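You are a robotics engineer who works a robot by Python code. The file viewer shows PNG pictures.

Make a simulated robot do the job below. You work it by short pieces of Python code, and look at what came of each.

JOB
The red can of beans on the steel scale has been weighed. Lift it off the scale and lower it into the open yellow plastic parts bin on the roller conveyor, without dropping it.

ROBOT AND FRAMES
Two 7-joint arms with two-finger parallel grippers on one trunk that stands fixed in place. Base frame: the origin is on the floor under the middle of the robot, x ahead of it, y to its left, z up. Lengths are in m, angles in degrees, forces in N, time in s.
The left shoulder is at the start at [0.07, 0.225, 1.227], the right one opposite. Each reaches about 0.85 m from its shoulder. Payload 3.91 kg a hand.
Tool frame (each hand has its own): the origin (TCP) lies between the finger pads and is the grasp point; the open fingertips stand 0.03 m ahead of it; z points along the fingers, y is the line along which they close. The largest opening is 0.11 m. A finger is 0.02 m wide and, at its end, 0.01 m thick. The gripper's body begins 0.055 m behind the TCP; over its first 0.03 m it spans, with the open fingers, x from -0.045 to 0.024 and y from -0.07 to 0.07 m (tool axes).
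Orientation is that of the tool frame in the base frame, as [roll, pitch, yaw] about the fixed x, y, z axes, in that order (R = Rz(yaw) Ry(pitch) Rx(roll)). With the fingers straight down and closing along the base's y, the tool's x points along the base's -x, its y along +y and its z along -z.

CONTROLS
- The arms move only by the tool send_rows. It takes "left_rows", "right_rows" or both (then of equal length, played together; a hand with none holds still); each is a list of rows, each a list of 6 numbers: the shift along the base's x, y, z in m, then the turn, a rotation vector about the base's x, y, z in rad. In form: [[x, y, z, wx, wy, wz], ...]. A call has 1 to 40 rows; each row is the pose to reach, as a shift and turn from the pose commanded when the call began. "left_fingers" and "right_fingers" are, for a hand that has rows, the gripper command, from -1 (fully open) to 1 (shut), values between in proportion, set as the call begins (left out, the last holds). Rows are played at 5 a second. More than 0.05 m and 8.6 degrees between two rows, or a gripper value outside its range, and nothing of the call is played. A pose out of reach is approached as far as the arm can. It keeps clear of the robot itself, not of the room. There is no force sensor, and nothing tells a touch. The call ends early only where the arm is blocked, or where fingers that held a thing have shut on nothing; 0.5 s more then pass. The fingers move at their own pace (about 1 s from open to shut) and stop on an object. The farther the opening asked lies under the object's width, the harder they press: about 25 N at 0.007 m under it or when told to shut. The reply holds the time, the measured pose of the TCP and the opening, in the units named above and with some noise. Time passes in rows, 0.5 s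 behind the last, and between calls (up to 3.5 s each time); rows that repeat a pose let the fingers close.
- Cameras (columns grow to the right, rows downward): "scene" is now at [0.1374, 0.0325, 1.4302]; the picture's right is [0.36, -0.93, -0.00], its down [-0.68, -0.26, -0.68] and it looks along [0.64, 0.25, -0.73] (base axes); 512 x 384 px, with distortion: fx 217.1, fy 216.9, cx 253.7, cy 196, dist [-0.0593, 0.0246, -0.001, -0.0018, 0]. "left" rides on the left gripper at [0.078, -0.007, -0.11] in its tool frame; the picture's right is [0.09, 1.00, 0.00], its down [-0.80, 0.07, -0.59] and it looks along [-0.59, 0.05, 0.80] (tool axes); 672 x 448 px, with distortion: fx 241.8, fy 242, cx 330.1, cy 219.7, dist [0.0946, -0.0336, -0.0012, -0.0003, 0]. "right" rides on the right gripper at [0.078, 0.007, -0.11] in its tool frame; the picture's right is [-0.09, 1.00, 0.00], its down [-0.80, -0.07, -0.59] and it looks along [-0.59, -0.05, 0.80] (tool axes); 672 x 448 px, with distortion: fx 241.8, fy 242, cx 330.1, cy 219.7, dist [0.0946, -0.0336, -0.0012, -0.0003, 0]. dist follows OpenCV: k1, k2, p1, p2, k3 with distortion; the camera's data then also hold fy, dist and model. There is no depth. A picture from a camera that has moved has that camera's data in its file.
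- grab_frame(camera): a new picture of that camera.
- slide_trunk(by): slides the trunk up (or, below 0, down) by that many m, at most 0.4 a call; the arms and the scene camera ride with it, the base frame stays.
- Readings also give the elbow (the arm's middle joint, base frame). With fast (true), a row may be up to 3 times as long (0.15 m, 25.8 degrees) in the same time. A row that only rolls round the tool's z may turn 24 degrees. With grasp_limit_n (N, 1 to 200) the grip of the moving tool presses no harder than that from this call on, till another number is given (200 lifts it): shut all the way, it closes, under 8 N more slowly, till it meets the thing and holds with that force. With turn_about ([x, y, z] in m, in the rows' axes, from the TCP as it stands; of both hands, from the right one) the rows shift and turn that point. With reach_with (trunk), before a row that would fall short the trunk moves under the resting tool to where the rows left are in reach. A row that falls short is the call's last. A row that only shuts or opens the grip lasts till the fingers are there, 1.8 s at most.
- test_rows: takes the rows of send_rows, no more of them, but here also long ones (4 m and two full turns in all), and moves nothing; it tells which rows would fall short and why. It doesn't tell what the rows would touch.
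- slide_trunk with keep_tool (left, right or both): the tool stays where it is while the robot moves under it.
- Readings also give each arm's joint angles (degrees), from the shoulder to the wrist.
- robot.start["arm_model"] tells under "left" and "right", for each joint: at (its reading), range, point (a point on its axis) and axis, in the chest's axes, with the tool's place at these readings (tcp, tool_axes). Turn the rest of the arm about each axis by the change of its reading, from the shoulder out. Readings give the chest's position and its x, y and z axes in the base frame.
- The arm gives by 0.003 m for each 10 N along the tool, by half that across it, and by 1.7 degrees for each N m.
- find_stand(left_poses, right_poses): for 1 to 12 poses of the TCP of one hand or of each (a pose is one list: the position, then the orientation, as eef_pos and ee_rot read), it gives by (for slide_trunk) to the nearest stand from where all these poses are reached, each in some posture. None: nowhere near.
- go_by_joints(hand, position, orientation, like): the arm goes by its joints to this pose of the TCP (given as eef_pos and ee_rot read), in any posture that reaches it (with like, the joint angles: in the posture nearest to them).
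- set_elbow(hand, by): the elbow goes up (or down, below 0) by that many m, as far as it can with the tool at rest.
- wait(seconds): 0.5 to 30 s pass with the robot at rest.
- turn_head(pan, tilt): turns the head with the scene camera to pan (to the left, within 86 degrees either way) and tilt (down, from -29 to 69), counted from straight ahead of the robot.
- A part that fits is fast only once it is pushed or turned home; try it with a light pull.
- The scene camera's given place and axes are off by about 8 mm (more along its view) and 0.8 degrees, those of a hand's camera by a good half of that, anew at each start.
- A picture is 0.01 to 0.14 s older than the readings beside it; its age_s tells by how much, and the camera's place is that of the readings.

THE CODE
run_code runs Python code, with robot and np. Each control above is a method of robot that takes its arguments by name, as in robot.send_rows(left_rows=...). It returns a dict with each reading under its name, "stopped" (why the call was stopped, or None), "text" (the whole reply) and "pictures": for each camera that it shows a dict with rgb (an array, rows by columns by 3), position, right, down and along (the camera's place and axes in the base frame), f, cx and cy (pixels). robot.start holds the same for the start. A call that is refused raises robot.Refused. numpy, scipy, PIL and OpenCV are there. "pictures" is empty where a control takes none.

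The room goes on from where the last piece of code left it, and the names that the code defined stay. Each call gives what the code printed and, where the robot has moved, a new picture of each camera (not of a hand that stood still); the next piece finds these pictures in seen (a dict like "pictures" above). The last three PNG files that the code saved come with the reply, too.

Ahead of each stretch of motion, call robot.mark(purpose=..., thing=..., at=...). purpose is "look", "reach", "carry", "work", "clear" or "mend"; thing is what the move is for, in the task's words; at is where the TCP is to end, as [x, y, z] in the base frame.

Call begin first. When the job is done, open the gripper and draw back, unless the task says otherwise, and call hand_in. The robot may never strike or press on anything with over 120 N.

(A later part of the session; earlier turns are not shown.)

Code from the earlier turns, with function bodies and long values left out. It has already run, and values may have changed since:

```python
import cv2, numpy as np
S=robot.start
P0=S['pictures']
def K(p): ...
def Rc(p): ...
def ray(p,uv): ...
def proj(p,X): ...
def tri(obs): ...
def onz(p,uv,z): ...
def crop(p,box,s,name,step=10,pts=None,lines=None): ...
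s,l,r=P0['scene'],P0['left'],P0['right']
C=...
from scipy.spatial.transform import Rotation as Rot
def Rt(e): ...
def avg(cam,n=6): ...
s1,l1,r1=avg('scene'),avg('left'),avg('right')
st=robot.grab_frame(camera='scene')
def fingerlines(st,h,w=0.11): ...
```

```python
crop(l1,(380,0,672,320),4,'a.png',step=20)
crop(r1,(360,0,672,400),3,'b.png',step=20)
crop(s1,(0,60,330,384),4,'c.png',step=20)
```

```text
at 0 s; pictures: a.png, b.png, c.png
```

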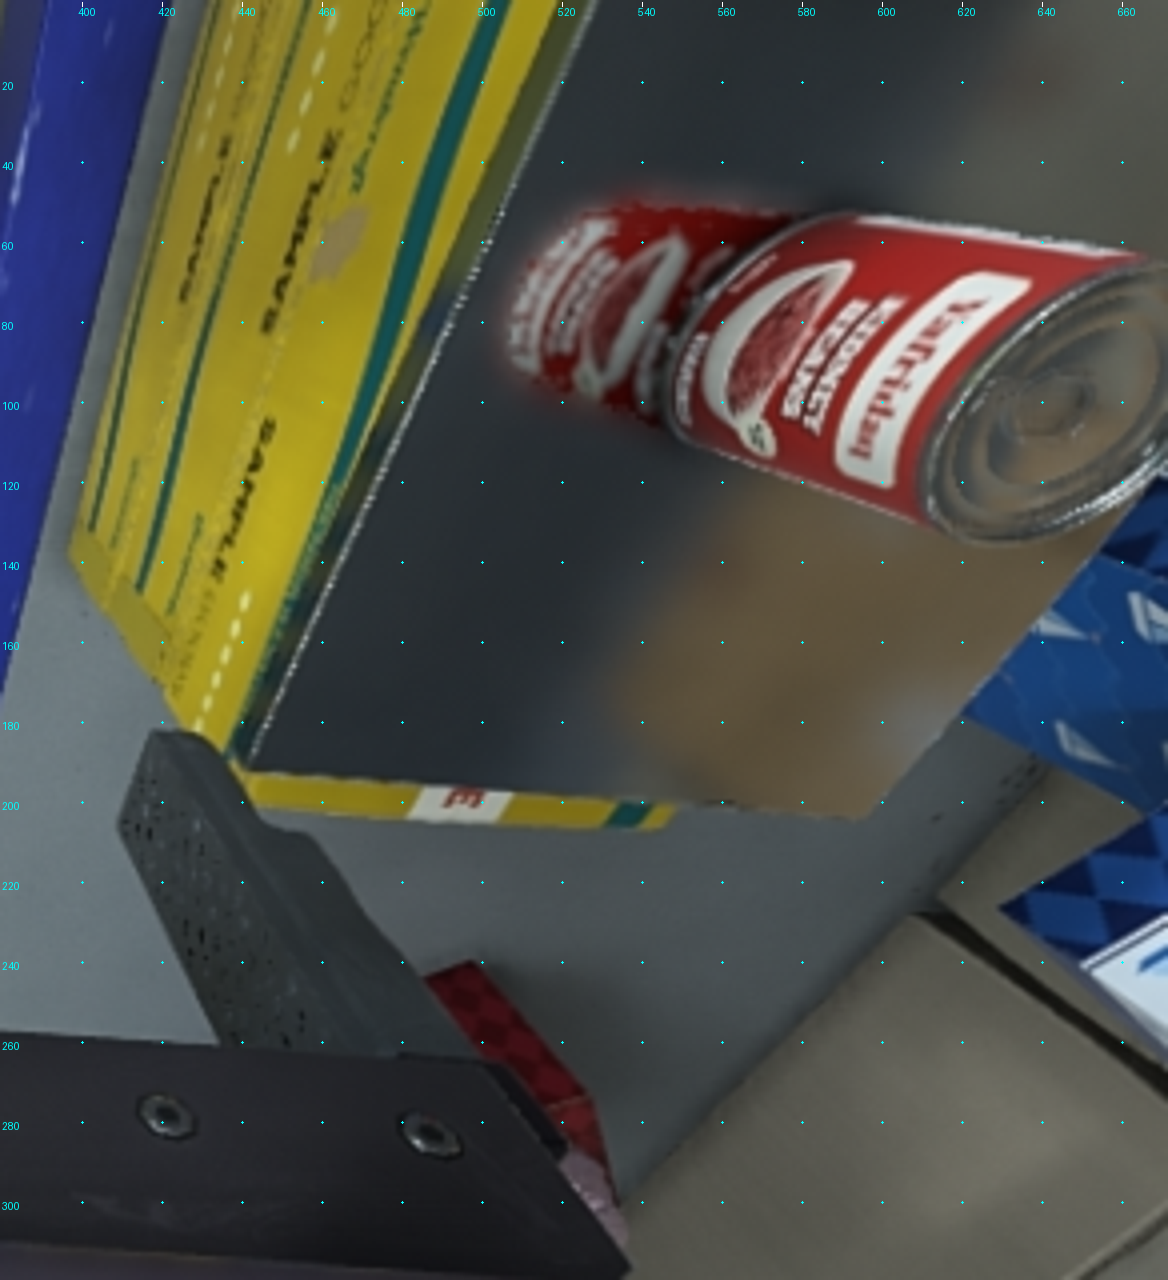

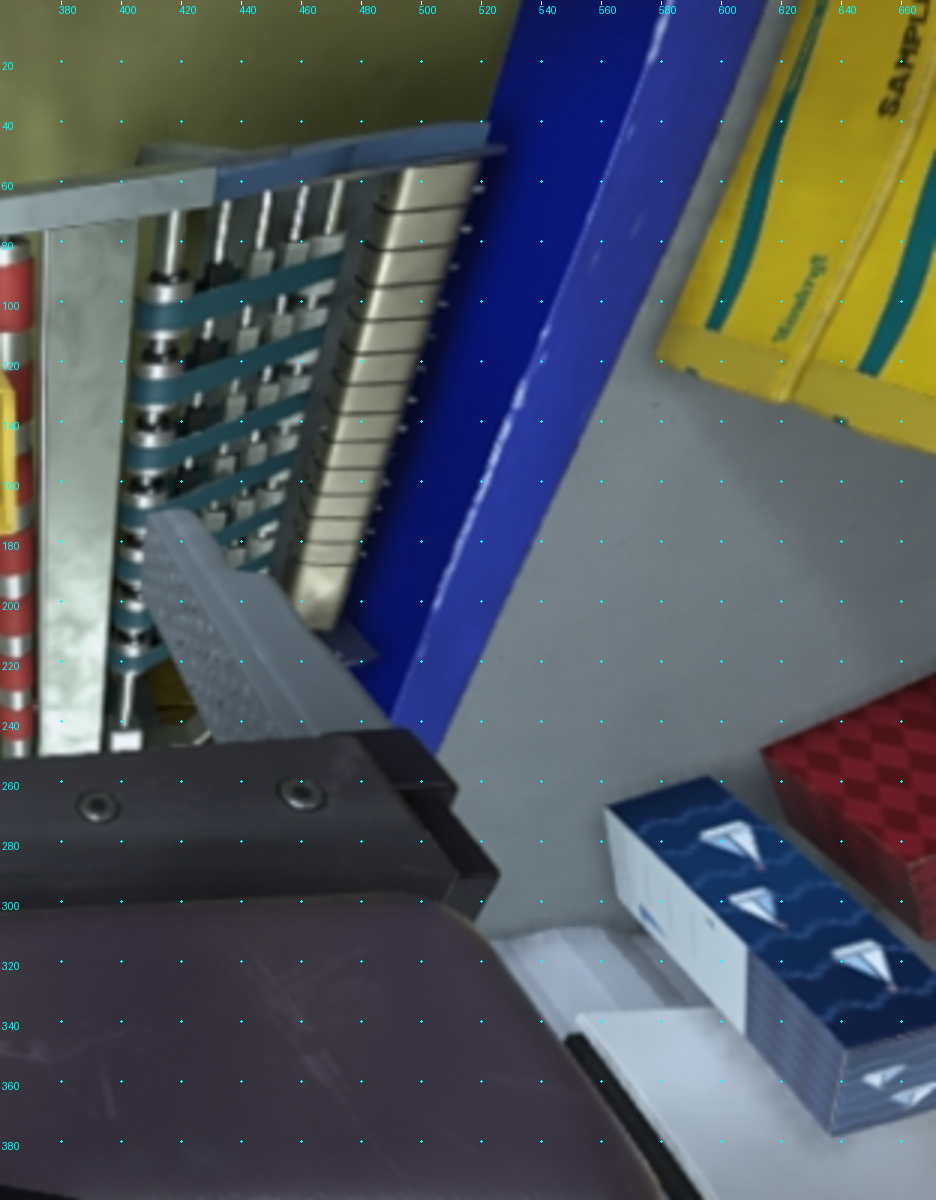

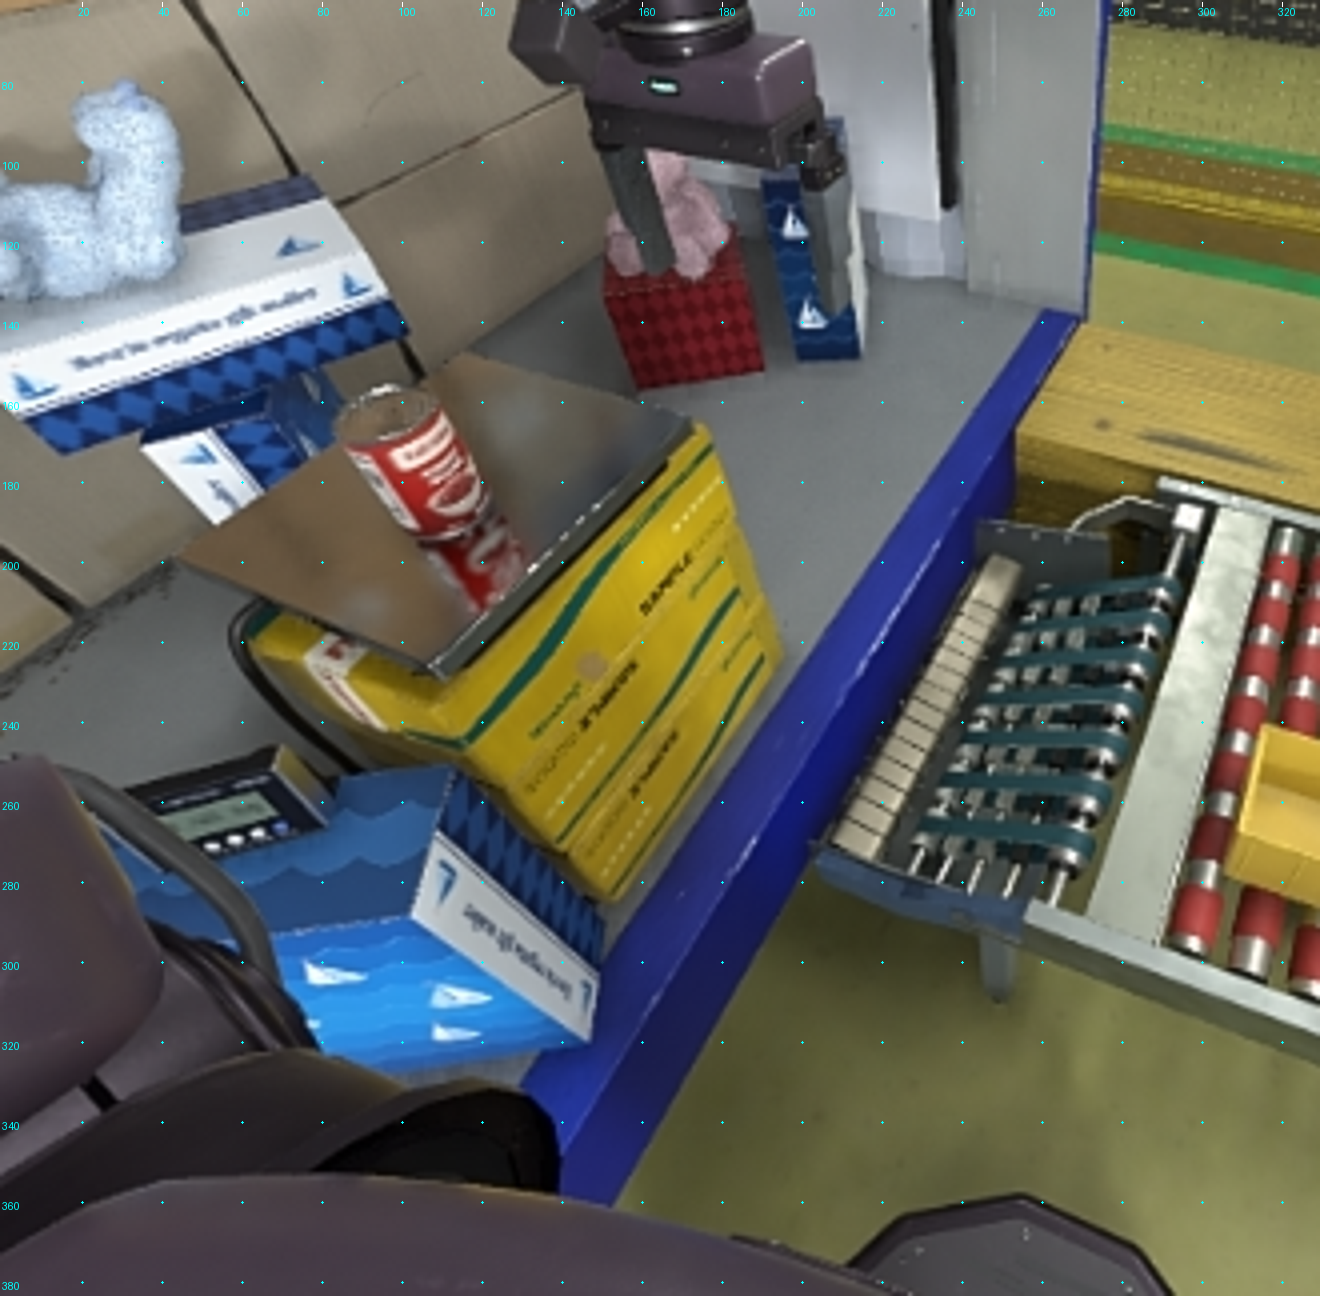

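```python
from scipy.optimize import least_squares
def cpx(box,s,x,y): return (box[0]+x/s-.5,box[1]+y/s-.5)
Lc=lambda x,y:cpx((380,0),4,x,y); Rr=lambda x,y:cpx((360,0),3,x,y); Sc=lambda x,y:cpx((0,60),4,x,y)
H=lambda x,y:(x/2-.5,y/2-.5)
s['cam']='scene';l['cam']='left';r['cam']='right'
OB=dict(C)
OB.update({
'lid':[(s,(97.0,162.7)),(l,(649,99))],
'lab1':[(s,(97,172.5)),(l,(637.5,69.5))],
'lab2':[(s,(100,177.2)),(l,(623,67.5))],
'bowl':[(s,(106.3,186)),(l,(593,65))],
'scFR':[(s,Sc(690,418)),(l,Lc(248,770))],
'scFL':[(s,Sc(462,353)),(l,Lc(866,820))],
'spot':[(s,Sc(592,666)),(l,Lc(339,244))],
'ybox':[(s,Sc(783,660)),(l,Lc(68,555)),(r,Rr(657,358))],
'rbox':[(s,Sc(765,371)),(l,Lc(472,960)),(r,Rr(761,750))],
'bb1':[(s,Sc(860,358)),(r,Rr(605,806))],
'bb2':[(s,Sc(797,360)),(r,Rr(709,776))],
'wsq':[(s,Sc(1188,516)),(l,H(553,466)),(r,Rr(126,741))],
'rail':[(s,Sc(1031,901)),(l,H(541,125)),(r,Rr(215,203))],
'wb1':[(s,Sc(410,333)),(l,Lc(998,907))],
'wb2':[(s,Sc(391,298)),(l,Lc(1080,966))],
'pl1':[(s,Sc(1216,507)),(l,H(533,481))],
'pl2':[(l,H(499,121)),(r,Rr(138,218))],
})
def corr(p,x):
    i={'scene':0,'left':1,'right':2}[p['cam']]; e=x[6*i:6*i+6]
    R=Rc(p); q=dict(p); q['position']=np.array(p['position'])+R@e[:3]
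    R2=R@Rot.from_rotvec(e[3:]).as_matrix(); q['right'],q['down'],q['along']=R2.T
    return q
sig=np.r_[[.004,.004,.007],np.radians([.5]*3),[.0025,.0025,.004],np.radians([.3]*3),[.0025,.0025,.004],np.radians([.3]*3)]
SAMEZ=[['near-left top','far-left top','far-right top','near-right top'],['near-left bot','near-right bot'],['scFR','scFL'],['ybox','rbox','bb1','bb2']]
def BA(OB,SAMEZ):
    names=list(OB); X0=np.array([tri(OB[k])[0] for k in names])
    def res(v):
        x=v[:18];X=v[18:].reshape(-1,3);out=[x/sig]
        cache={}
        for k,P in zip(names,X):
            for p,uv in OB[k]:
                if id(p) not in cache: cache[id(p)]=corr(p,x)
                out.append((proj(cache[id(p)],P)[0]-uv)/.7)
        for g in SAMEZ:
            z=np.array([X[names.index(k),2] for k in g]); out.append((z-z.mean())/.002)
        return np.concatenate(out)
    o=least_squares(res,np.r_[np.zeros(18),X0.ravel()],loss='soft_l1',x_scale=.01)
    x=o.x[:18];X=dict(zip(names,o.x[18:].reshape(-1,3)))
    for k in names: print(k,X[k],[np.round(proj(corr(p,x),X[k])[0]-uv,1) for p,uv in OB[k]])
    print((x/sig).reshape(3,6))
    return x,X
cx,XX=BA(OB,SAMEZ)
sc=corr(s,cx)
zf=XX['ybox'][2]; zs=XX['scFR'][2]
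for n,uv,z in [('bed edge',Sc(680,895),zf),('bed edge',Sc(890,620),zf),('bed edge',Sc(560,1120),zf),('bluebox bot',Sc(590,1042),zf),('ybox near',Sc(612,902),zf),('scale NR',Sc(428,665),zs),('scale NL',Sc(180,556),zs)]:
    print(n,onz(sc,uv,z))
for z in (.7,.75,.8,.85,.9): print(z,onz(sc,Sc(412,916),z),onz(sc,Sc(450,768),z))
```

```text
near-left top [ 0.6298 -0.0471  0.4947] [array([-0.2, -0.3]), array([-0.4,  0.4]), array([ 0.1, -0.4])]
far-left top [ 0.7792 -0.0463  0.4953] [array([0.2, 0.2]), array([0. , 0.1]), array([ 0.1, -0.1])]
far-right top [ 0.7793 -0.2833  0.4964] [array([0.1, 0.7]), array([0.5, 1.4]), array([-0.5, -0.7])]
near-right top [ 0.6325 -0.2838  0.4946] [array([-0.4, -0.1]), array([-0.4,  0. ]), array([0.2, 0.1])]
near-left bot [ 0.6328 -0.053   0.3724] [array([ 0.2, -0. ]), array([-0.1,  0.5]), array([ 0.1, -0.5])]
near-right bot [ 0.6337 -0.2788  0.3725] [array([ 0.1, -0.3]), array([ 0.1, -0. ]), array([-0.2, -0.1])]
lid [0.46   0.6917 1.0031] [array([-0.4, -0.2]), array([-0.1, -0. ])]
lab1 [0.4355 0.6743 0.9865] [array([0.1, 0. ]), array([0., 0.])]
lab2 [0.4359 0.6773 0.9658] [array([-0.2, -0.1]), array([-0., -0.])]
bowl [0.4378 0.6787 0.9236] [array([0.1, 0. ]), array([0., 0.])]
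scFR [0.6556 0.5834 0.8817] [array([0., 0.]), array([0., 0.])]
scFL [0.6587 0.889  0.8817] [array([ 0.2, -0. ]), array([ 0.1, -0. ])]
spot [0.4531 0.6139 0.7065] [array([ 0.1, -0. ]), array([ 0., -0.])]
ybox [0.7065 0.6175 0.3906] [array([ 0.1, -0.6]), array([ 0.4, -0.6]), array([-0.3,  0.1])]
rbox [1.295  1.0317 0.3899] [array([-0.6,  0.2]), array([-51.3,  17.9]), array([ 0.3, -0.4])]
bb1 [1.403  0.8679 0.3902] [array([0.1, 0.5]), array([0.1, 0.2])]
bb2 [1.3477 0.9863 0.3903] [array([-0.3,  0.6]), array([-0.1,  0.3])]
wsq [1.2427 0.1422 0.3494] [array([-0.1,  0.9]), array([-0. , -0.1]), array([0.1, 0.5])]
rail [0.5199 0.1596 0.3644] [array([ 0. , -0.4]), array([ 0.2, -0.9]), array([-0.1,  0.4])]
wb1 [0.7806 1.1796 0.7627] [array([0.3, 0.2]), array([0.1, 0. ])]
wb2 [0.7889 1.1943 0.8112] [array([-0.1, -0.1]), array([-0.1, -0. ])]
pl1 [1.2646 0.0991 0.3831] [array([ 0.4, -0.8]), array([ 0.2, -0.5])]
pl2 [0.5249 0.0908 0.3529] [array([ 0.1, -0.3]), array([0. , 0.2])]
[[-0.0208 -0.4236  1.0807 -0.4685  0.0319 -0.7048]
 [ 0.0486  0.53    0.009  -0.4544  1.1327 -0.9716]
 [-0.2959 -0.9662 -0.3455  0.0255 -0.2081  1.0134]]
bed edge [0.3592 0.548  0.3906]
bed edge [0.8262 0.5045 0.3906]
bed edge [0.118  0.5227 0.3906]
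bluebox bot [0.1884 0.5423 0.3906]
ybox near [0.3212 0.6184 0.3906]
scale NR [0.33   0.5927 0.8817]
scale NL [0.3348 0.8865 0.8817]
0.7 [0.1946 0.5914 0.7   ] [0.3114 0.6669 0.7   ]
0.75 [0.191 0.553 0.75 ] [0.2998 0.6234 0.75  ]
0.8 [0.1875 0.5147 0.8   ] [0.2882 0.5799 0.8   ]
0.85 [0.184  0.4764 0.85  ] [0.2767 0.5363 0.85  ]
0.9 [0.1804 0.438  0.9   ] [0.2651 0.4928 0.9   ]
at 0 s; pictures: none, as the robot has not moved
```

```python
OB['rbox']=[OB['rbox'][0],OB['rbox'][2]]
cx,XX=BA(OB,SAMEZ)
sc,lc,rc=corr(s,cx),corr(l,cx),corr(r,cx)
def circfit(P):
    A=np.c_[2*P[:,:2],np.ones(len(P))];b=(P[:,:2]**2).sum(1);v=np.linalg.lstsq(A,b,rcond=None)[0]
    return v[:2],np.sqrt(v[2]+v[0]**2+v[1]**2)
Lb=lambda x,y:cpx((530,30),8,x,y)
top=[Lb(*q) for q in [(1100,282),(1000,305),(900,360),(800,440),(700,560),(640,690),(648,790),(700,835),(790,855),(900,835),(1000,795),(1100,720)]]
bot=[Lb(*q) for q in [(500,180),(420,197),(330,250),(230,335),(165,420),(130,520),(135,600),(170,645)]]
for z in (1.0,1.003,1.01): print('top',z,circfit(np.array([onz(lc,q,z) for q in top])))
for z in (.875,.882,.89,.9): print('bot',z,circfit(np.array([onz(lc,q,z) for q in bot])))
def circ(c,rad,z): 
    t=np.linspace(0,2*np.pi,60); return np.c_[c[0]+rad*np.cos(t),c[1]+rad*np.sin(t),np.full(60,z)]
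c,rad=circfit(np.array([onz(lc,q,1.003) for q in top]))
crop(sc,(60,130,160,230),9,'a.png',lines=[proj(sc,circ(c,rad,z)) for z in (1.003,.885)])
crop(lc,(530,30,672,150),8,'b.png',lines=[proj(lc,circ(c,rad,z)) for z in (1.003,.885)])
```

```text
near-left top [ 0.6304 -0.0475  0.4938] [array([-0.2, -0.3]), array([-0.3,  0.3]), array([ 0. , -0.4])]
far-left top [ 0.7801 -0.0465  0.4942] [array([0.2, 0.2]), array([0. , 0.2]), array([ 0.1, -0.1])]
far-right top [ 0.7805 -0.284   0.4952] [array([0.1, 0.7]), array([0.4, 1.2]), array([-0.4, -0.6])]
near-right top [ 0.6336 -0.2847  0.4935] [array([-0.3, -0.1]), array([-0.4, -0.2]), array([0.2, 0.3])]
near-left bot [ 0.6331 -0.0534  0.3721] [array([0.2, 0. ]), array([-0.1,  0.5]), array([ 0.1, -0.5])]
near-right bot [ 0.6344 -0.2794  0.3722] [array([ 0.1, -0.3]), array([ 0.1, -0.2]), array([-0.1,  0. ])]
lid [0.4583 0.6884 1.0047] [array([-0.3, -0.1]), array([-0.1, -0. ])]
lab1 [0.4341 0.6714 0.988 ] [array([0.1, 0.1]), array([0., 0.])]
lab2 [0.4344 0.6743 0.9675] [array([-0.1, -0. ]), array([-0., -0.])]
bowl [0.4362 0.6755 0.9257] [array([0.1, 0. ]), array([0., 0.])]
scFR [0.6519 0.5806 0.8854] [array([-0.2, -0. ]), array([-0.1,  0. ])]
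scFL [0.6537 0.8823 0.8855] [array([-0. ,  0.1]), array([0., 0.])]
spot [0.4514 0.6112 0.7099] [array([ 0., -0.]), array([ 0., -0.])]
ybox [0.7053 0.6153 0.3934] [array([ 0.1, -0.6]), array([ 0.1, -0. ]), array([-0.1, -0.2])]
rbox [1.2951 1.0262 0.3935] [array([-0.2,  0. ]), array([-0.1,  0. ])]
bb1 [1.4005 0.864  0.3933] [array([0.2, 0.5]), array([0.2, 0.2])]
bb2 [1.3454 0.982  0.3934] [array([-0.1,  0.5]), array([0. , 0.3])]
wsq [1.2463 0.1427 0.3449] [array([-0.3,  1. ]), array([-0.1,  0.1]), array([0. , 0.3])]
rail [0.5198 0.159  0.3659] [array([ 0.1, -0.4]), array([ 0.2, -0.7]), array([-0.1,  0.3])]
wb1 [0.7665 1.1545 0.7772] [array([0.3, 0.2]), array([0.1, 0. ])]
wb2 [0.7739 1.167  0.8253] [array([-0.1, -0.1]), array([-0.1, -0. ])]
pl1 [1.2702 0.0992 0.3762] [array([ 0.3, -0.5]), array([ 0.2, -0.4])]
pl2 [0.5247 0.0903 0.3545] [array([ 0. , -0.2]), array([0. , 0.2])]
[[-0.1839 -0.2874  1.0649 -0.4027  0.1233 -0.7467]
 [ 0.0069  0.503   0.1376 -0.1587  1.3677 -1.6458]
 [-0.3314 -0.7108 -0.4811  0.0747 -0.3159  1.1141]]
top 1.0 (array([0.4618, 0.6975]), np.float64(0.03855482513894666))
top 1.003 (array([0.4615, 0.694 ]), np.float64(0.03817423040056156))
top 1.01 (array([0.4608, 0.6858]), np.float64(0.037286176011012015))
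bot 0.875 (array([0.4621, 0.7136]), np.float64(0.03998679709754085))
bot 0.882 (array([0.4616, 0.7075]), np.float64(0.03933418668568025))
bot 0.89 (array([0.4611, 0.7005]), np.float64(0.03858834621498259))
bot 0.9 (array([0.4603, 0.6918]), np.float64(0.037656045626610915))
at 0 s; pictures: a.png, b.png
```

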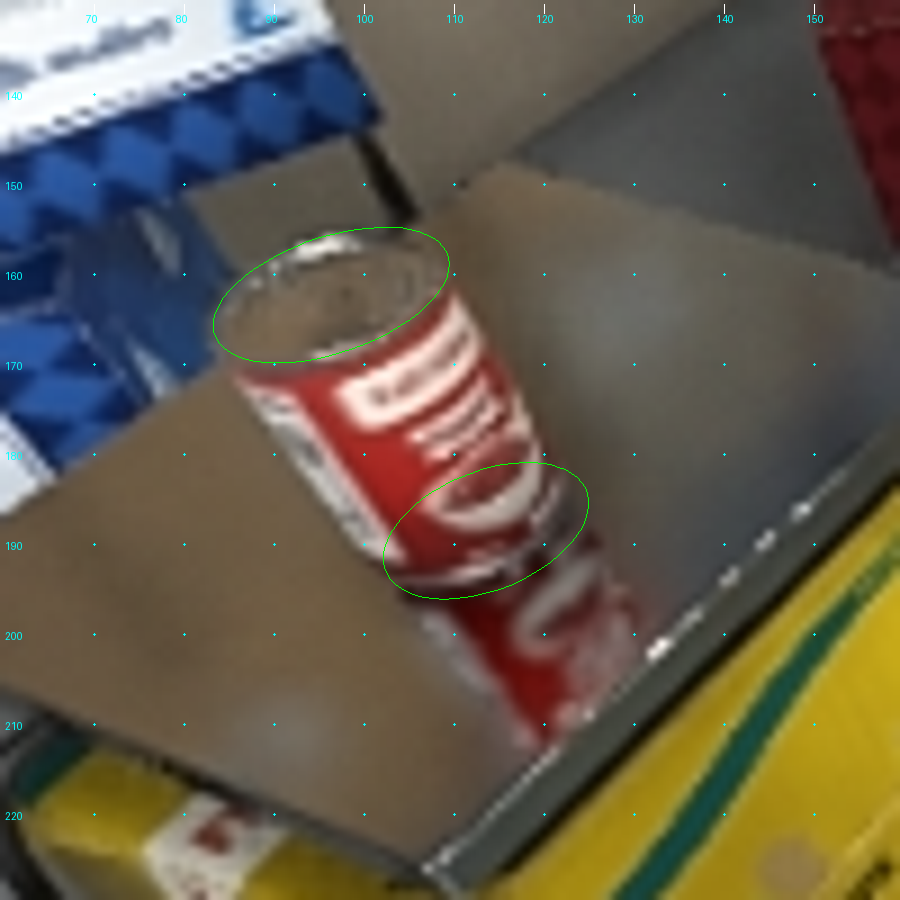

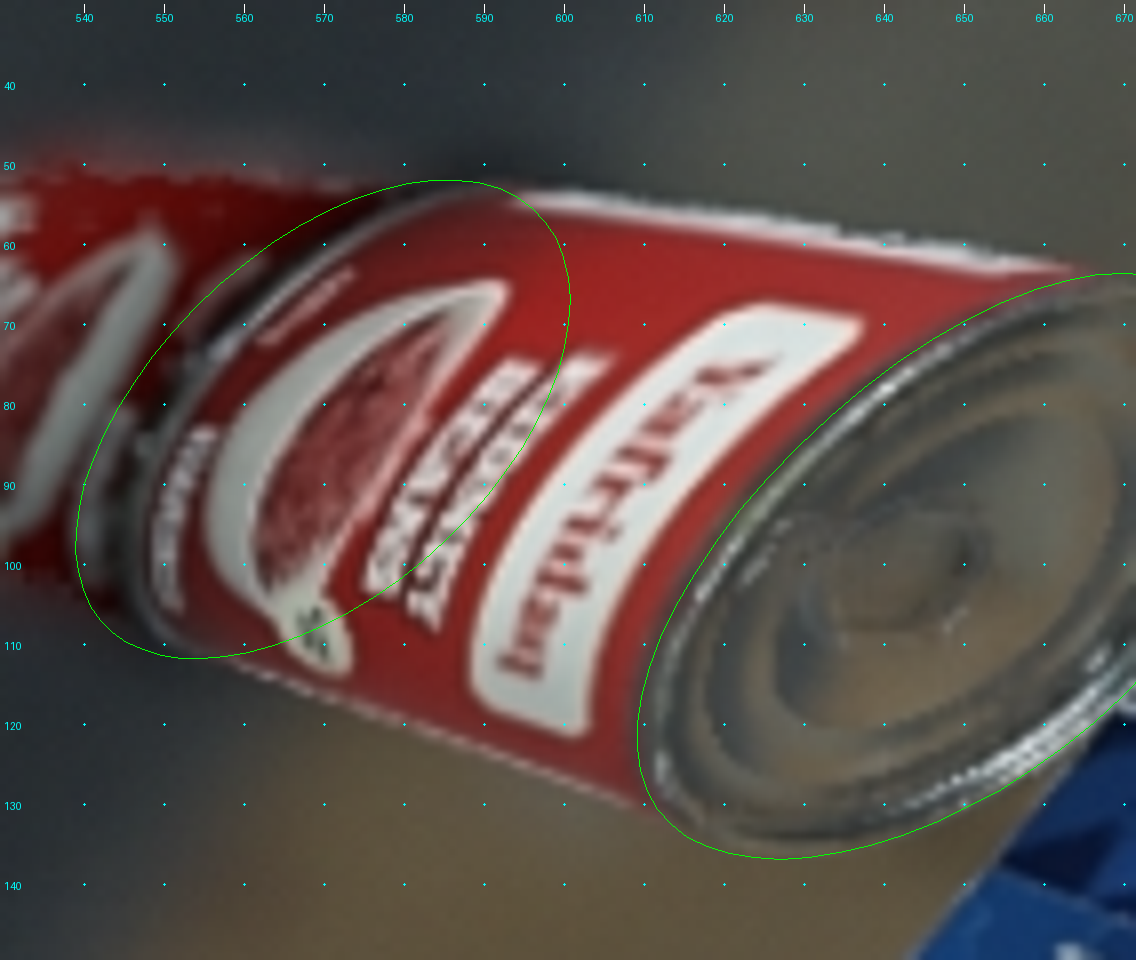

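```python
AM=S['arm_model']
def fk(h,q,chest=None,axes=None):
    m=AM[h];T=np.eye(4);pts=[]
    chest=np.array(S['chest position']) if chest is None else np.array(chest)
    A=np.array(S['chest axes'] if axes is None else axes).T
    for i in range(7):
        a=np.array(m['axis'][i]);a=a/np.linalg.norm(a);p=np.array(m['point'][i])
        pts.append(T[:3,:3]@p+T[:3,3])
        R=Rot.from_rotvec(a*np.radians(q[i]-m['at'][i])).as_matrix()
        Ti=np.eye(4);Ti[:3,:3]=R;Ti[:3,3]=p-R@p;T=T@Ti
    t=T[:3,:3]@np.array(m['tcp'])+T[:3,3];R=T[:3,:3]@np.array(m['tool_axes']).T
    return A@t+chest,A@R,np.array(pts)@A.T+chest
R0=np.diag([-1.,1,-1])
def ori(psi,th): return Rot.from_euler('z',psi,degrees=True).as_matrix()@Rot.from_euler('y',-th,degrees=True).as_matrix()@R0
def eul(R): return list(Rot.from_matrix(R).as_euler('xyz',degrees=True))
print(ori(0,20))
print(fk('left',S['left_joint angles']))
print('post',onz(rc,H(250,120),0))
for th in (0,10,15,20,25,30):
    for psi in (0,-20):
        for pos in ([0.70,-0.13,0.465],):
            o=robot.find_stand(left_poses=[pos+eul(ori(psi,th)),[pos[0],pos[1],0.63]+eul(ori(psi,th))])
            print(th,psi,pos,o['text'])
for th in (15,20,25):
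    for psi in (0,25,50):
        o=robot.find_stand(left_poses=[[.46,.689,.985]+eul(ori(psi,th)),[.46,.689,1.08]+eul(ori(psi,th))]);print(th,psi,o['text'])
```

```text
[[-0.9397  0.      0.342 ]
 [ 0.      1.      0.    ]
 [-0.342   0.     -0.9397]]
(array([0.501 , 0.346 , 1.1964]), array([[-1.    ,  0.0015,  0.0046],
       [ 0.0014,  1.    , -0.0013],
       [-0.0046, -0.0013, -1.    ]]), array([[0.0691, 0.1551, 1.2266],
       [0.0691, 0.2251, 1.2266],
       [0.1041, 0.2754, 1.2926],
       [0.2039, 0.3842, 1.4432],
       [0.4755, 0.2959, 1.4364],
       [0.5002, 0.3462, 1.3864],
       [0.5004, 0.3461, 1.3314]]))
post [ 0.4325 -0.9544  0.    ]
0 0 [0.7, -0.13, 0.465] by: None
0 -20 [0.7, -0.13, 0.465] by: None
10 0 [0.7, -0.13, 0.465] by: None
10 -20 [0.7, -0.13, 0.465] by: None
15 0 [0.7, -0.13, 0.465] by: None
15 -20 [0.7, -0.13, 0.465] by: None
20 0 [0.7, -0.13, 0.465] by: None
20 -20 [0.7, -0.13, 0.465] by: None
25 0 [0.7, -0.13, 0.465] by: None
25 -20 [0.7, -0.13, 0.465] by: None
30 0 [0.7, -0.13, 0.465] by: None
30 -20 [0.7, -0.13, 0.465] by: None
15 0 by: 0.0
15 25 by: 0.0
15 50 by: 0.0
20 0 by: 0.0
20 25 by: 0.0
20 50 by: 0.0
25 0 by: 0.0
25 25 by: 0.0
25 50 by: 0.0
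at 0 s; pictures: scene
```

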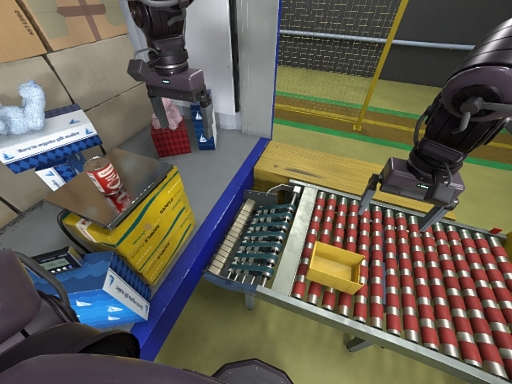

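```python
import time
def ik(h,pos,R,dz=0.,q0=None,free_dz=False,n=8,margin=1.,seed=0):
    rg=np.array(AM[h]['range']);lo,hi=rg[:,0]+margin,rg[:,1]-margin
    rng=np.random.default_rng(seed);best=[]
    for k in range(n if q0 is None else 1):
        q=rng.uniform(lo,hi) if q0 is None else np.clip(q0,lo+1e-3,hi-1e-3)
        def res(v):
            d=v[7]/100 if free_dz else dz
            t,Rq,_=fk(h,v[:7],np.array(S['chest position'])+[0,0,d])
            return np.r_[(t-pos)*1000,Rot.from_matrix(Rq@R.T).as_rotvec()*1000]
        if free_dz: o=least_squares(res,np.r_[q,-45],bounds=(np.r_[lo,-72],np.r_[hi,21]),max_nfev=60)
        else: o=least_squares(res,q,bounds=(lo,hi),max_nfev=60)
        best.append((np.linalg.norm(o.fun),o.x))
    best.sort(key=lambda a:a[0]);return best
t0=time.time()
for pos in ([0.70,-0.13],[0.685,-0.11],[0.68,-0.10]):
  for th in (20,30,40,50):
    row=[]
    for psi in (0,-30,-60):
        o=robot.find_stand(left_poses=[pos+[.465]+eul(ori(psi,th))]); row.append(o.get('by'))
    print('L',pos,th,row)
for pos in ([0.705,-0.165],[0.69,-0.165]):
  for th in (0,10,20,30):
    o=robot.find_stand(right_poses=[pos+[.465]+eul(ori(0,th))]); print('R',pos,th,o.get('by'))
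print(time.time()-t0)
for th in (20,30):
    b=ik('left',np.array([.70,-.13,.465]),ori(-20,th),free_dz=True,n=4)
    for e,q in b: print(th,round(e,1),np.round(q))
print(time.time()-t0)
```

```text
L [0.7, -0.13] 20 [None, None, None]
L [0.7, -0.13] 30 [None, -0.6, None]
L [0.7, -0.13] 40 [None, -0.6, -0.6]
L [0.7, -0.13] 50 [None, -0.6, -0.6]
L [0.685, -0.11] 20 [None, None, None]
L [0.685, -0.11] 30 [-0.5, -0.6, -0.6]
L [0.685, -0.11] 40 [None, -0.6, -0.6]
L [0.685, -0.11] 50 [-0.4, -0.6, -0.6]
L [0.68, -0.1] 20 [None, -0.6, None]
L [0.68, -0.1] 30 [-0.6, -0.6, -0.6]
L [0.68, -0.1] 40 [-0.4, -0.6, -0.6]
L [0.68, -0.1] 50 [-0.4, -0.6, -0.6]
R [0.705, -0.165] 0 None
R [0.705, -0.165] 10 -0.5
R [0.705, -0.165] 20 -0.6
R [0.705, -0.165] 30 -0.6
R [0.69, -0.165] 0 -0.5
R [0.69, -0.165] 10 -0.5
R [0.69, -0.165] 20 -0.6
R [0.69, -0.165] 30 -0.6
5.058305501937866
20 20.4 [ 72. -22. -22.  21. -35. -70.  45. -51.]
20 57.7 [  94.  -22.  146.    3.   60.   50. -114.  -57.]
20 272.1 [-65. 146.  77.  99. -70.   6. 136. -63.]
20 429.3 [ -33.  146.   78.  141.  -61.   21. -171.  -67.]
30 67.3 [  71.  -22.  141.    3.   24.   33. -139.  -37.]
30 117.5 [ 46.   2. -67.  50. -26. -41.  70. -26.]
30 241.7 [-65. 146.  78.  99. -64.  -1. 137. -64.]
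30 403.8 [ -35.  146.   79.  142.  -64.   10. -171.  -68.]
5.681694030761719
at 0 s; pictures: scene
```

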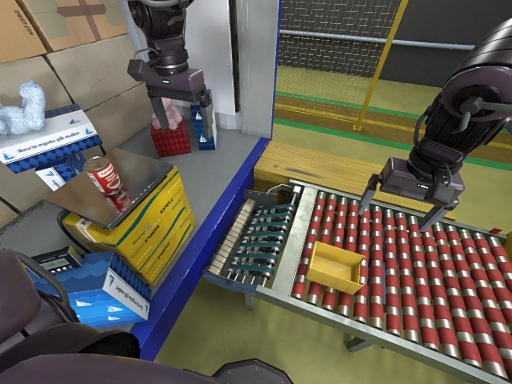

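```python
def tcp_for(can_xy,top,psi,th,d=0.012,dep=0.020):
    R=ori(psi,th); return np.array([can_xy[0],can_xy[1],top-dep])-d*R[:,2],R
def ik_m(h,pos,R,dz,q0,w=None):
    # exact pose, joints as far from limits as may be
    rg=np.array(AM[h]['range']);lo,hi=rg[:,0]+.5,rg[:,1]-.5
    def res(v):
        t,Rq,_=fk(h,v,np.array(S['chest position'])+[0,0,dz])
        m=np.minimum(v-rg[:,0],rg[:,1]-v)
        return np.r_[(t-pos)*3000,Rot.from_matrix(Rq@R.T).as_rotvec()*1000,5/(m+3)]
    o=least_squares(res,np.clip(q0,lo+.01,hi-.01),bounds=(lo,hi),max_nfev=150)
    return np.linalg.norm(o.fun[:6]),o.x
qb=np.array([72,-15,-50,35,-30,-50,45.])
for xy in ([.69,-.13],[.70,-.135]):
  for th in (28,32,36):
    for psi in (-15,-28):
      t,R=tcp_for(xy,.483,psi,th)
      fs=robot.find_stand(left_poses=[list(t)+eul(R)]).get('by')
      out=[]
      for dz in (-.45,-.55):
        e,q=ik_m('left',t,R,dz,qb); out.append((round(e,1),np.round(q)))
      print(xy,th,psi,fs,out)
```

```text
[0.69, -0.13] 28 -15 None [(np.float64(0.0), array([ 65., -19., -40.,  29., -34., -60.,  60.])), (np.float64(0.0), array([ 74., -19., -33.,  30., -50., -67.,  71.]))]
[0.69, -0.13] 28 -28 -0.5 [(np.float64(0.0), array([ 66., -17., -38.,  28., -40., -54.,  51.])), (np.float64(0.0), array([ 76., -18., -33.,  27., -56., -58.,  64.]))]
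[0.69, -0.13] 32 -15 -0.6 [(np.float64(0.0), array([ 64., -15., -48.,  35., -38., -55.,  70.])), (np.float64(0.0), array([ 74., -16., -42.,  35., -55., -60.,  82.]))]
[0.69, -0.13] 32 -28 -0.6 [(np.float64(0.0), array([ 66., -13., -50.,  33., -45., -45.,  65.])), (np.float64(0.0), array([ 75., -13., -43.,  35., -59., -51.,  74.]))]
[0.69, -0.13] 36 -15 -0.6 [(np.float64(0.0), array([ 64., -11., -56.,  41., -38., -52.,  77.])), (np.float64(0.0), array([ 69., -13., -44.,  45., -51., -62.,  81.]))]
[0.69, -0.13] 36 -28 -0.6 [(np.float64(0.0), array([ 66.,  -8., -59.,  41., -45., -40.,  72.])), (np.float64(0.0), array([ 70., -10., -43.,  45., -56., -53.,  72.]))]
[0.7, -0.135] 28 -15 None [(np.float64(0.1), array([ 66., -22., -35.,  23., -24., -59.,  49.])), (np.float64(0.0), array([ 74., -21., -30.,  27., -40., -68.,  61.]))]
[0.7, -0.135] 28 -28 None [(np.float64(0.0), array([ 66., -20., -31.,  22., -31., -55.,  39.])), (np.float64(0.0), array([ 76., -20., -27.,  24., -47., -62.,  53.]))]
[0.7, -0.135] 32 -15 None [(np.float64(0.0), array([ 65., -18., -44.,  29., -31., -55.,  61.])), (np.float64(0.0), array([ 74., -18., -38.,  32., -47., -62.,  73.]))]
[0.7, -0.135] 32 -28 -0.5 [(np.float64(0.0), array([ 66., -16., -43.,  29., -39., -48.,  53.])), (np.float64(0.0), array([ 76., -16., -40.,  30., -55., -52.,  67.]))]
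[0.7, -0.135] 36 -15 -0.6 [(np.float64(0.0), array([ 64., -14., -53.,  35., -34., -51.,  71.])), (np.float64(0.0), array([ 73., -14., -47.,  38., -50., -58.,  81.]))]
[0.7, -0.135] 36 -28 -0.6 [(np.float64(0.0), array([ 67., -11., -56.,  35., -42., -40.,  67.])), (np.float64(0.0), array([ 73., -12., -44.,  39., -54., -50.,  70.]))]
at 0 s; pictures: scene
```

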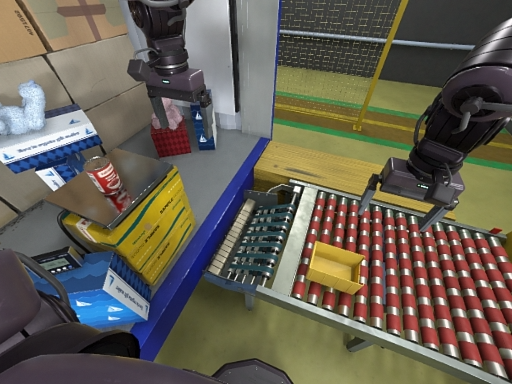

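```python
robot.mark(purpose="look",thing="red can of beans",at=list(S['left_eef_pos']))
o=robot.turn_head(pan=62,tilt=34); print(o['text'])
s2=avg('scene',4); s2['cam']='scene'
crop(s2,(0,0,512,384),2,'a.png',step=40)
```

```text
clock: 1.5
left_eef_pos: [0.5066, 0.347, 1.1951]
left_ee_rot: [-179.9, -0.1, 179.9]
left_grip_width: 0.1098
left_joint angles: [-28.0, 146.1, 30.0, 83.6, -83.1, 48.2, 115.7]
left_elbow: [0.2026, 0.3876, 1.4421]
right_eef_pos: [0.4943, -0.1307, 1.1023]
right_ee_rot: [-179.9, 0.0, -179.9]
right_grip_width: 0.1098
right_joint angles: [124.5, 28.4, -111.3, 95.4, -83.8, 29.3, 152.9]
right_elbow: [0.2981, -0.3489, 1.3768]
trunk travel left (down, up): [-0.722, 0.218]
chest position: [0.0043, 0.001, 1.2264]
chest axes: [[1.0, 0.0, -0.0043], [0.0, 1.0, -0.0007], [0.0043, 0.0007, 1.0]]
head pan, tilt: [62.0, 33.9]
scene [0. 0. 0.] [0. 0. 0.]
at 1 s; pictures: scene, a.png
```

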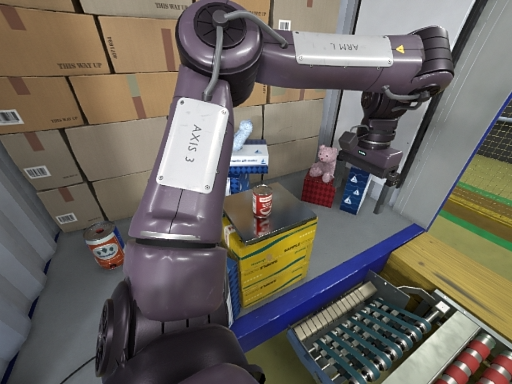

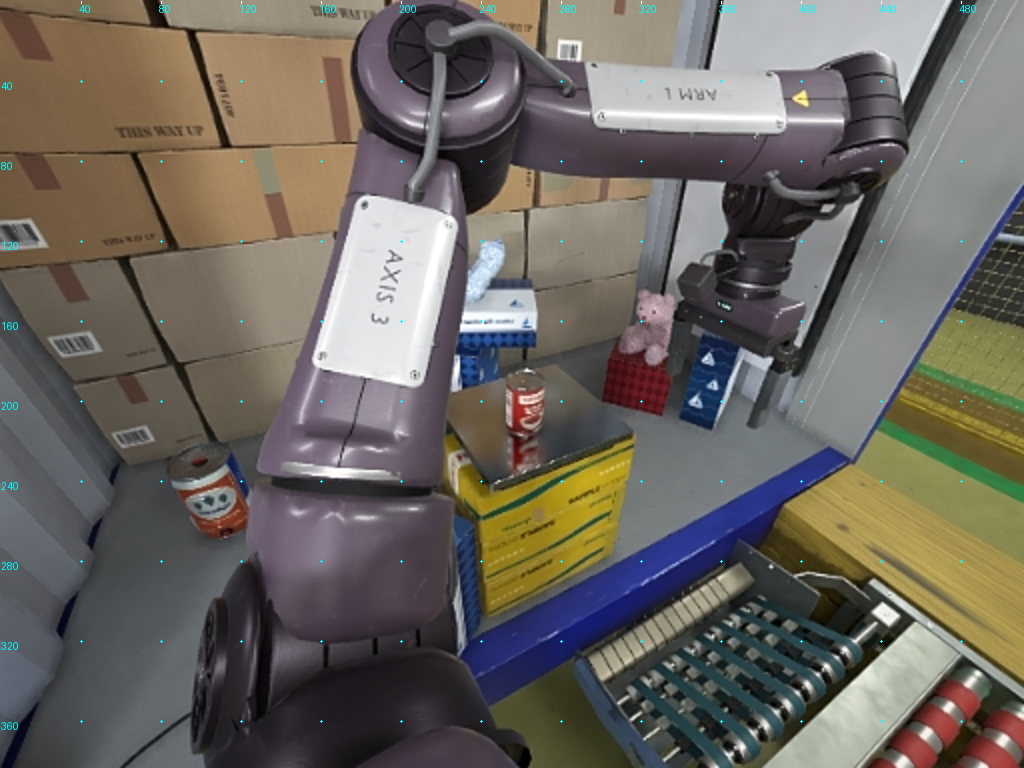

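```python
s2c=corr(s2,cx)
print('wall',onz(s2c,H(118,465),.393),onz(s2c,H(15,765),.393),'lid',proj(s2c,[.46,.689,1.007]),H(524,380))
TH=33
q0=np.array(o['left_joint angles'])
def ik_j(h,pos,R,dz,q0,j,val):
    rg=np.array(AM[h]['range']);lo,hi=rg[:,0]+.5,rg[:,1]-.5
    def res(v):
        t,Rq,_=fk(h,v,np.array(S['chest position'])+[0,0,dz])
        return np.r_[(t-pos)*3000,Rot.from_matrix(Rq@R.T).as_rotvec()*1000,(v[j]-val)*.1]
    oo=least_squares(res,np.clip(q0,lo+.01,hi-.01),bounds=(lo,hi),max_nfev=150)
    return np.linalg.norm(oo.fun[:6]),oo.x
for psi in (20,35,50):
    tg,R=tcp_for([.46,.689],1.007,psi,TH); tp=tg-0.125*R[:,2]
    print('psi',psi,tp,'grasp',np.round(ik_m('left',tg,R,0,[80,70,-70,80,-50,-20,90])[1]))
    for j1 in (20,50,80,110,140):
        e,q=ik_j('left',tp,R,0,[j1,70,-j1,80,-60,-20,90],0,j1)
        path=np.array([fk('left',q0+(q-q0)*u)[0] for u in np.linspace(0,1,21)])
        d=path[-1]-path[0];d/=np.linalg.norm(d);dev=np.linalg.norm((path-path[0])-np.outer((path-path[0])@d,d),axis=1).max()
        print(round(e,1),np.round(q),'dev',round(dev,3),'zmin',path[:,2].min().round(3),'len',np.linalg.norm(np.diff(path,axis=0),axis=1).sum().round(3),'elbow',fk('left',q)[2][3])
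```

```text
wall [-0.6045  1.6979  0.393 ] [-0.5974  0.7752  0.393 ] lid [[262.8973 189.173 ]] (261.5, 189.5)
psi 20 [0.3899 0.6635 1.1019] grasp [ 45.  98. -55.  79. -49.   5.  97.]
0.0 [ 20. 131. -48.  98. -27.  23. 120.] dev 0.057 zmin 1.102 len 0.374 elbow [0.0174 0.4598 1.4073]
0.0 [ 50. 115. -51.  94. -57.  12. 102.] dev 0.099 zmin 1.102 len 0.431 elbow [-0.0109  0.5026  1.3102]
0.0 [ 80. 108. -65.  90. -72.   1.  94.] dev 0.137 zmin 1.102 len 0.521 elbow [-0.0032  0.5162  1.2478]
0.0 [110. 105. -85.  88. -81.  -7.  90.] dev 0.17 zmin 1.101 len 0.626 elbow [0.0116 0.5196 1.2076]
0.1 [118. 105. -90.  88. -83.  -9.  89.] dev 0.179 zmin 1.099 len 0.657 elbow [0.0162 0.5198 1.1985]
psi 35 [0.3989 0.6462 1.1019] grasp [ 44.  97. -51.  82. -53.  -7. 112.]
0.0 [ 20. 130. -41. 102. -39.  12. 134.] dev 0.054 zmin 1.102 len 0.355 elbow [0.0213 0.4645 1.4021]
0.0 [ 50. 112. -46.  99. -65.  -1. 120.] dev 0.096 zmin 1.102 len 0.417 elbow [0.0013 0.5083 1.3014]
0.0 [ 80. 105. -64.  96. -76. -10. 114.] dev 0.131 zmin 1.102 len 0.51 elbow [0.0098 0.5193 1.2459]
0.0 [110. 103. -86.  95. -83. -16. 112.] dev 0.163 zmin 1.098 len 0.617 elbow [0.022  0.5217 1.211 ]
0.1 [110. 103. -86.  95. -83. -16. 111.] dev 0.163 zmin 1.098 len 0.617 elbow [0.022  0.5217 1.211 ]
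psi 50 [0.412  0.6318 1.1019] grasp [ 31.  93. -35.  81. -61. -18. 127.]
0.0 [ 20. 119. -28. 102. -60.  -1. 146.] dev 0.055 zmin 1.102 len 0.341 elbow [0.038  0.4909 1.3636]
0.0 [ 50. 103. -38.  98. -79. -15. 137.] dev 0.095 zmin 1.102 len 0.416 elbow [0.0385 0.5207 1.2727]
0.1 [ 69.  99. -52.  97. -83. -19. 135.] dev 0.116 zmin 1.102 len 0.475 elbow [0.0437 0.5238 1.2496]
0.3 [ 69.  99. -52.  97. -83. -19. 135.] dev 0.116 zmin 1.102 len 0.476 elbow [0.0436 0.5238 1.2495]
0.5 [ 69.  99. -53.  97. -83. -19. 135.] dev 0.116 zmin 1.102 len 0.477 elbow [0.0436 0.5238 1.2494]
at 1 s; pictures: none, as the robot has not moved
```

```python
PSI=28
tg,Rg=tcp_for([.46,.689],1.007,PSI,TH); tp=tg-0.115*Rg[:,2]
e,q=ik_j('left',tp,Rg,0,[60,100,-55,80,-60,0,100],0,62)
print(np.round(q))
for u in np.linspace(0,1,11):
    t,R,pts=fk('left',q0+(q-q0)*u); print(t,R[:,2],pts[3])
robot.mark(purpose="reach",thing="red can of beans",at=[float(v) for v in tg])
o=robot.go_by_joints(hand='left',position=[float(v) for v in tp],orientation=[float(v) for v in eul(Rg)],like=[float(v) for v in q]); print(o['text'])
print(tp,eul(Rg))
```

```text
[ 62. 110. -55.  95. -66.   0. 108.]
[0.5005 0.3467 1.1961] [ 0.0026 -0.0001 -1.    ] [0.2039 0.3842 1.4432]
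[0.4891 0.4138 1.2209] [ 0.1059  0.0697 -0.992 ] [0.1656 0.4022 1.4496]
[0.469  0.4756 1.2376] [ 0.1872  0.1302 -0.9737] [0.128  0.4193 1.4484]
[0.444  0.5305 1.2441] [ 0.2495  0.1793 -0.9517] [0.0927 0.4355 1.4401]
[0.418  0.5769 1.2396] [ 0.2969  0.2162 -0.9302] [0.0613 0.4506 1.4253]
[0.395  0.6139 1.225 ] [ 0.3341  0.2411 -0.9112] [0.0349 0.4646 1.4052]
[0.3782 0.641  1.2025] [ 0.3652  0.2554 -0.8952] [0.0144 0.4771 1.3812]
[0.3697 0.6582 1.1748] [ 0.3935  0.2612 -0.8815] [0.0005 0.4883 1.3547]
[0.3706 0.6659 1.1453] [ 0.4213  0.2613 -0.8685] [-0.0065  0.4981  1.3274]
[0.3807 0.665  1.1173] [ 0.4501  0.2584 -0.8548] [-0.007   0.5063  1.301 ]
[0.3989 0.6565 1.0935] [ 0.4809  0.2557 -0.8387] [-0.0013  0.5131  1.2768]
clock: 5.6
left_eef_pos: [0.3986, 0.6566, 1.0943]
left_ee_rot: [-180.0, 32.8, -152.1]
left_grip_width: 0.1098
left_joint angles: [61.4, 110.8, -55.0, 95.8, -65.3, 0.6, 108.6]
left_elbow: [-0.0052, 0.5098, 1.2822]
right_eef_pos: [0.4944, -0.1297, 1.1007]
right_ee_rot: [-179.9, 0.0, -179.9]
right_grip_width: 0.1098
right_joint angles: [124.4, 28.4, -111.4, 95.2, -83.7, 29.3, 152.7]
right_elbow: [0.301, -0.3504, 1.3747]
trunk travel left (down, up): [-0.722, 0.218]
chest position: [0.0027, 0.0016, 1.226]
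chest axes: [[1.0, 0.0, -0.0031], [0.0, 1.0, -0.0019], [0.0031, 0.0019, 1.0]]
head pan, tilt: [62.0, 33.9]
[0.3989 0.6565 1.0935] [np.float64(-180.0), np.float64(33.00000000000001), np.float64(-152.0)]
at 6 s; pictures: scene, left
```

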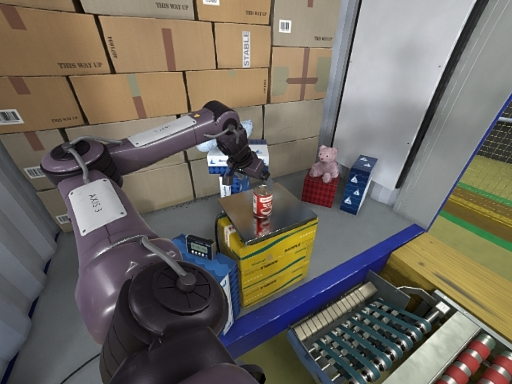

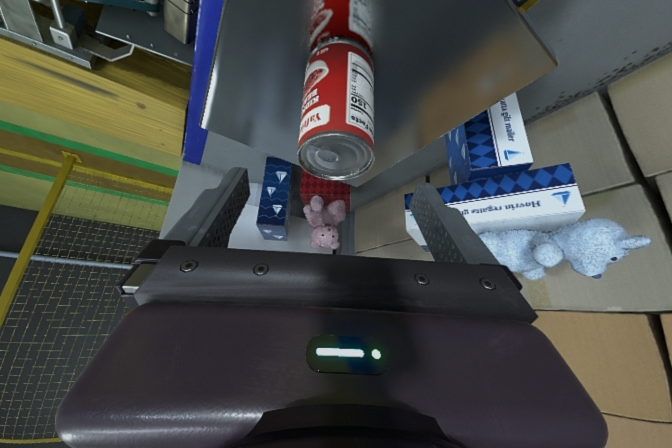

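```python
st=o
l2=avg('left',4); l2['cam']='left'; s3=avg('scene',4); s3['cam']='scene'
l2c=corr(l2,cx)
crop(l2c,(280,25,400,195),6,'a.png')
crop(l2c,(280,25,400,195),6,'b.png',lines=[proj(l2c,circ([.46,.689],.0375,z)) for z in (1.007,.90)])
crop(l2c,(0,0,672,300),2,'c.png',step=40,pts=[proj(l2c,XX[k])[0] for k in ['scFR','scFL','wb1','wb2','bb1','bb2','wsq','lab1','lab2','bowl','lid']])
```

```text
left [0. 0. 0.] [0. 0. 0.]
scene [0. 0. 0.] [0. 0. 0.]
at 6 s; pictures: a.png, b.png, c.png
```

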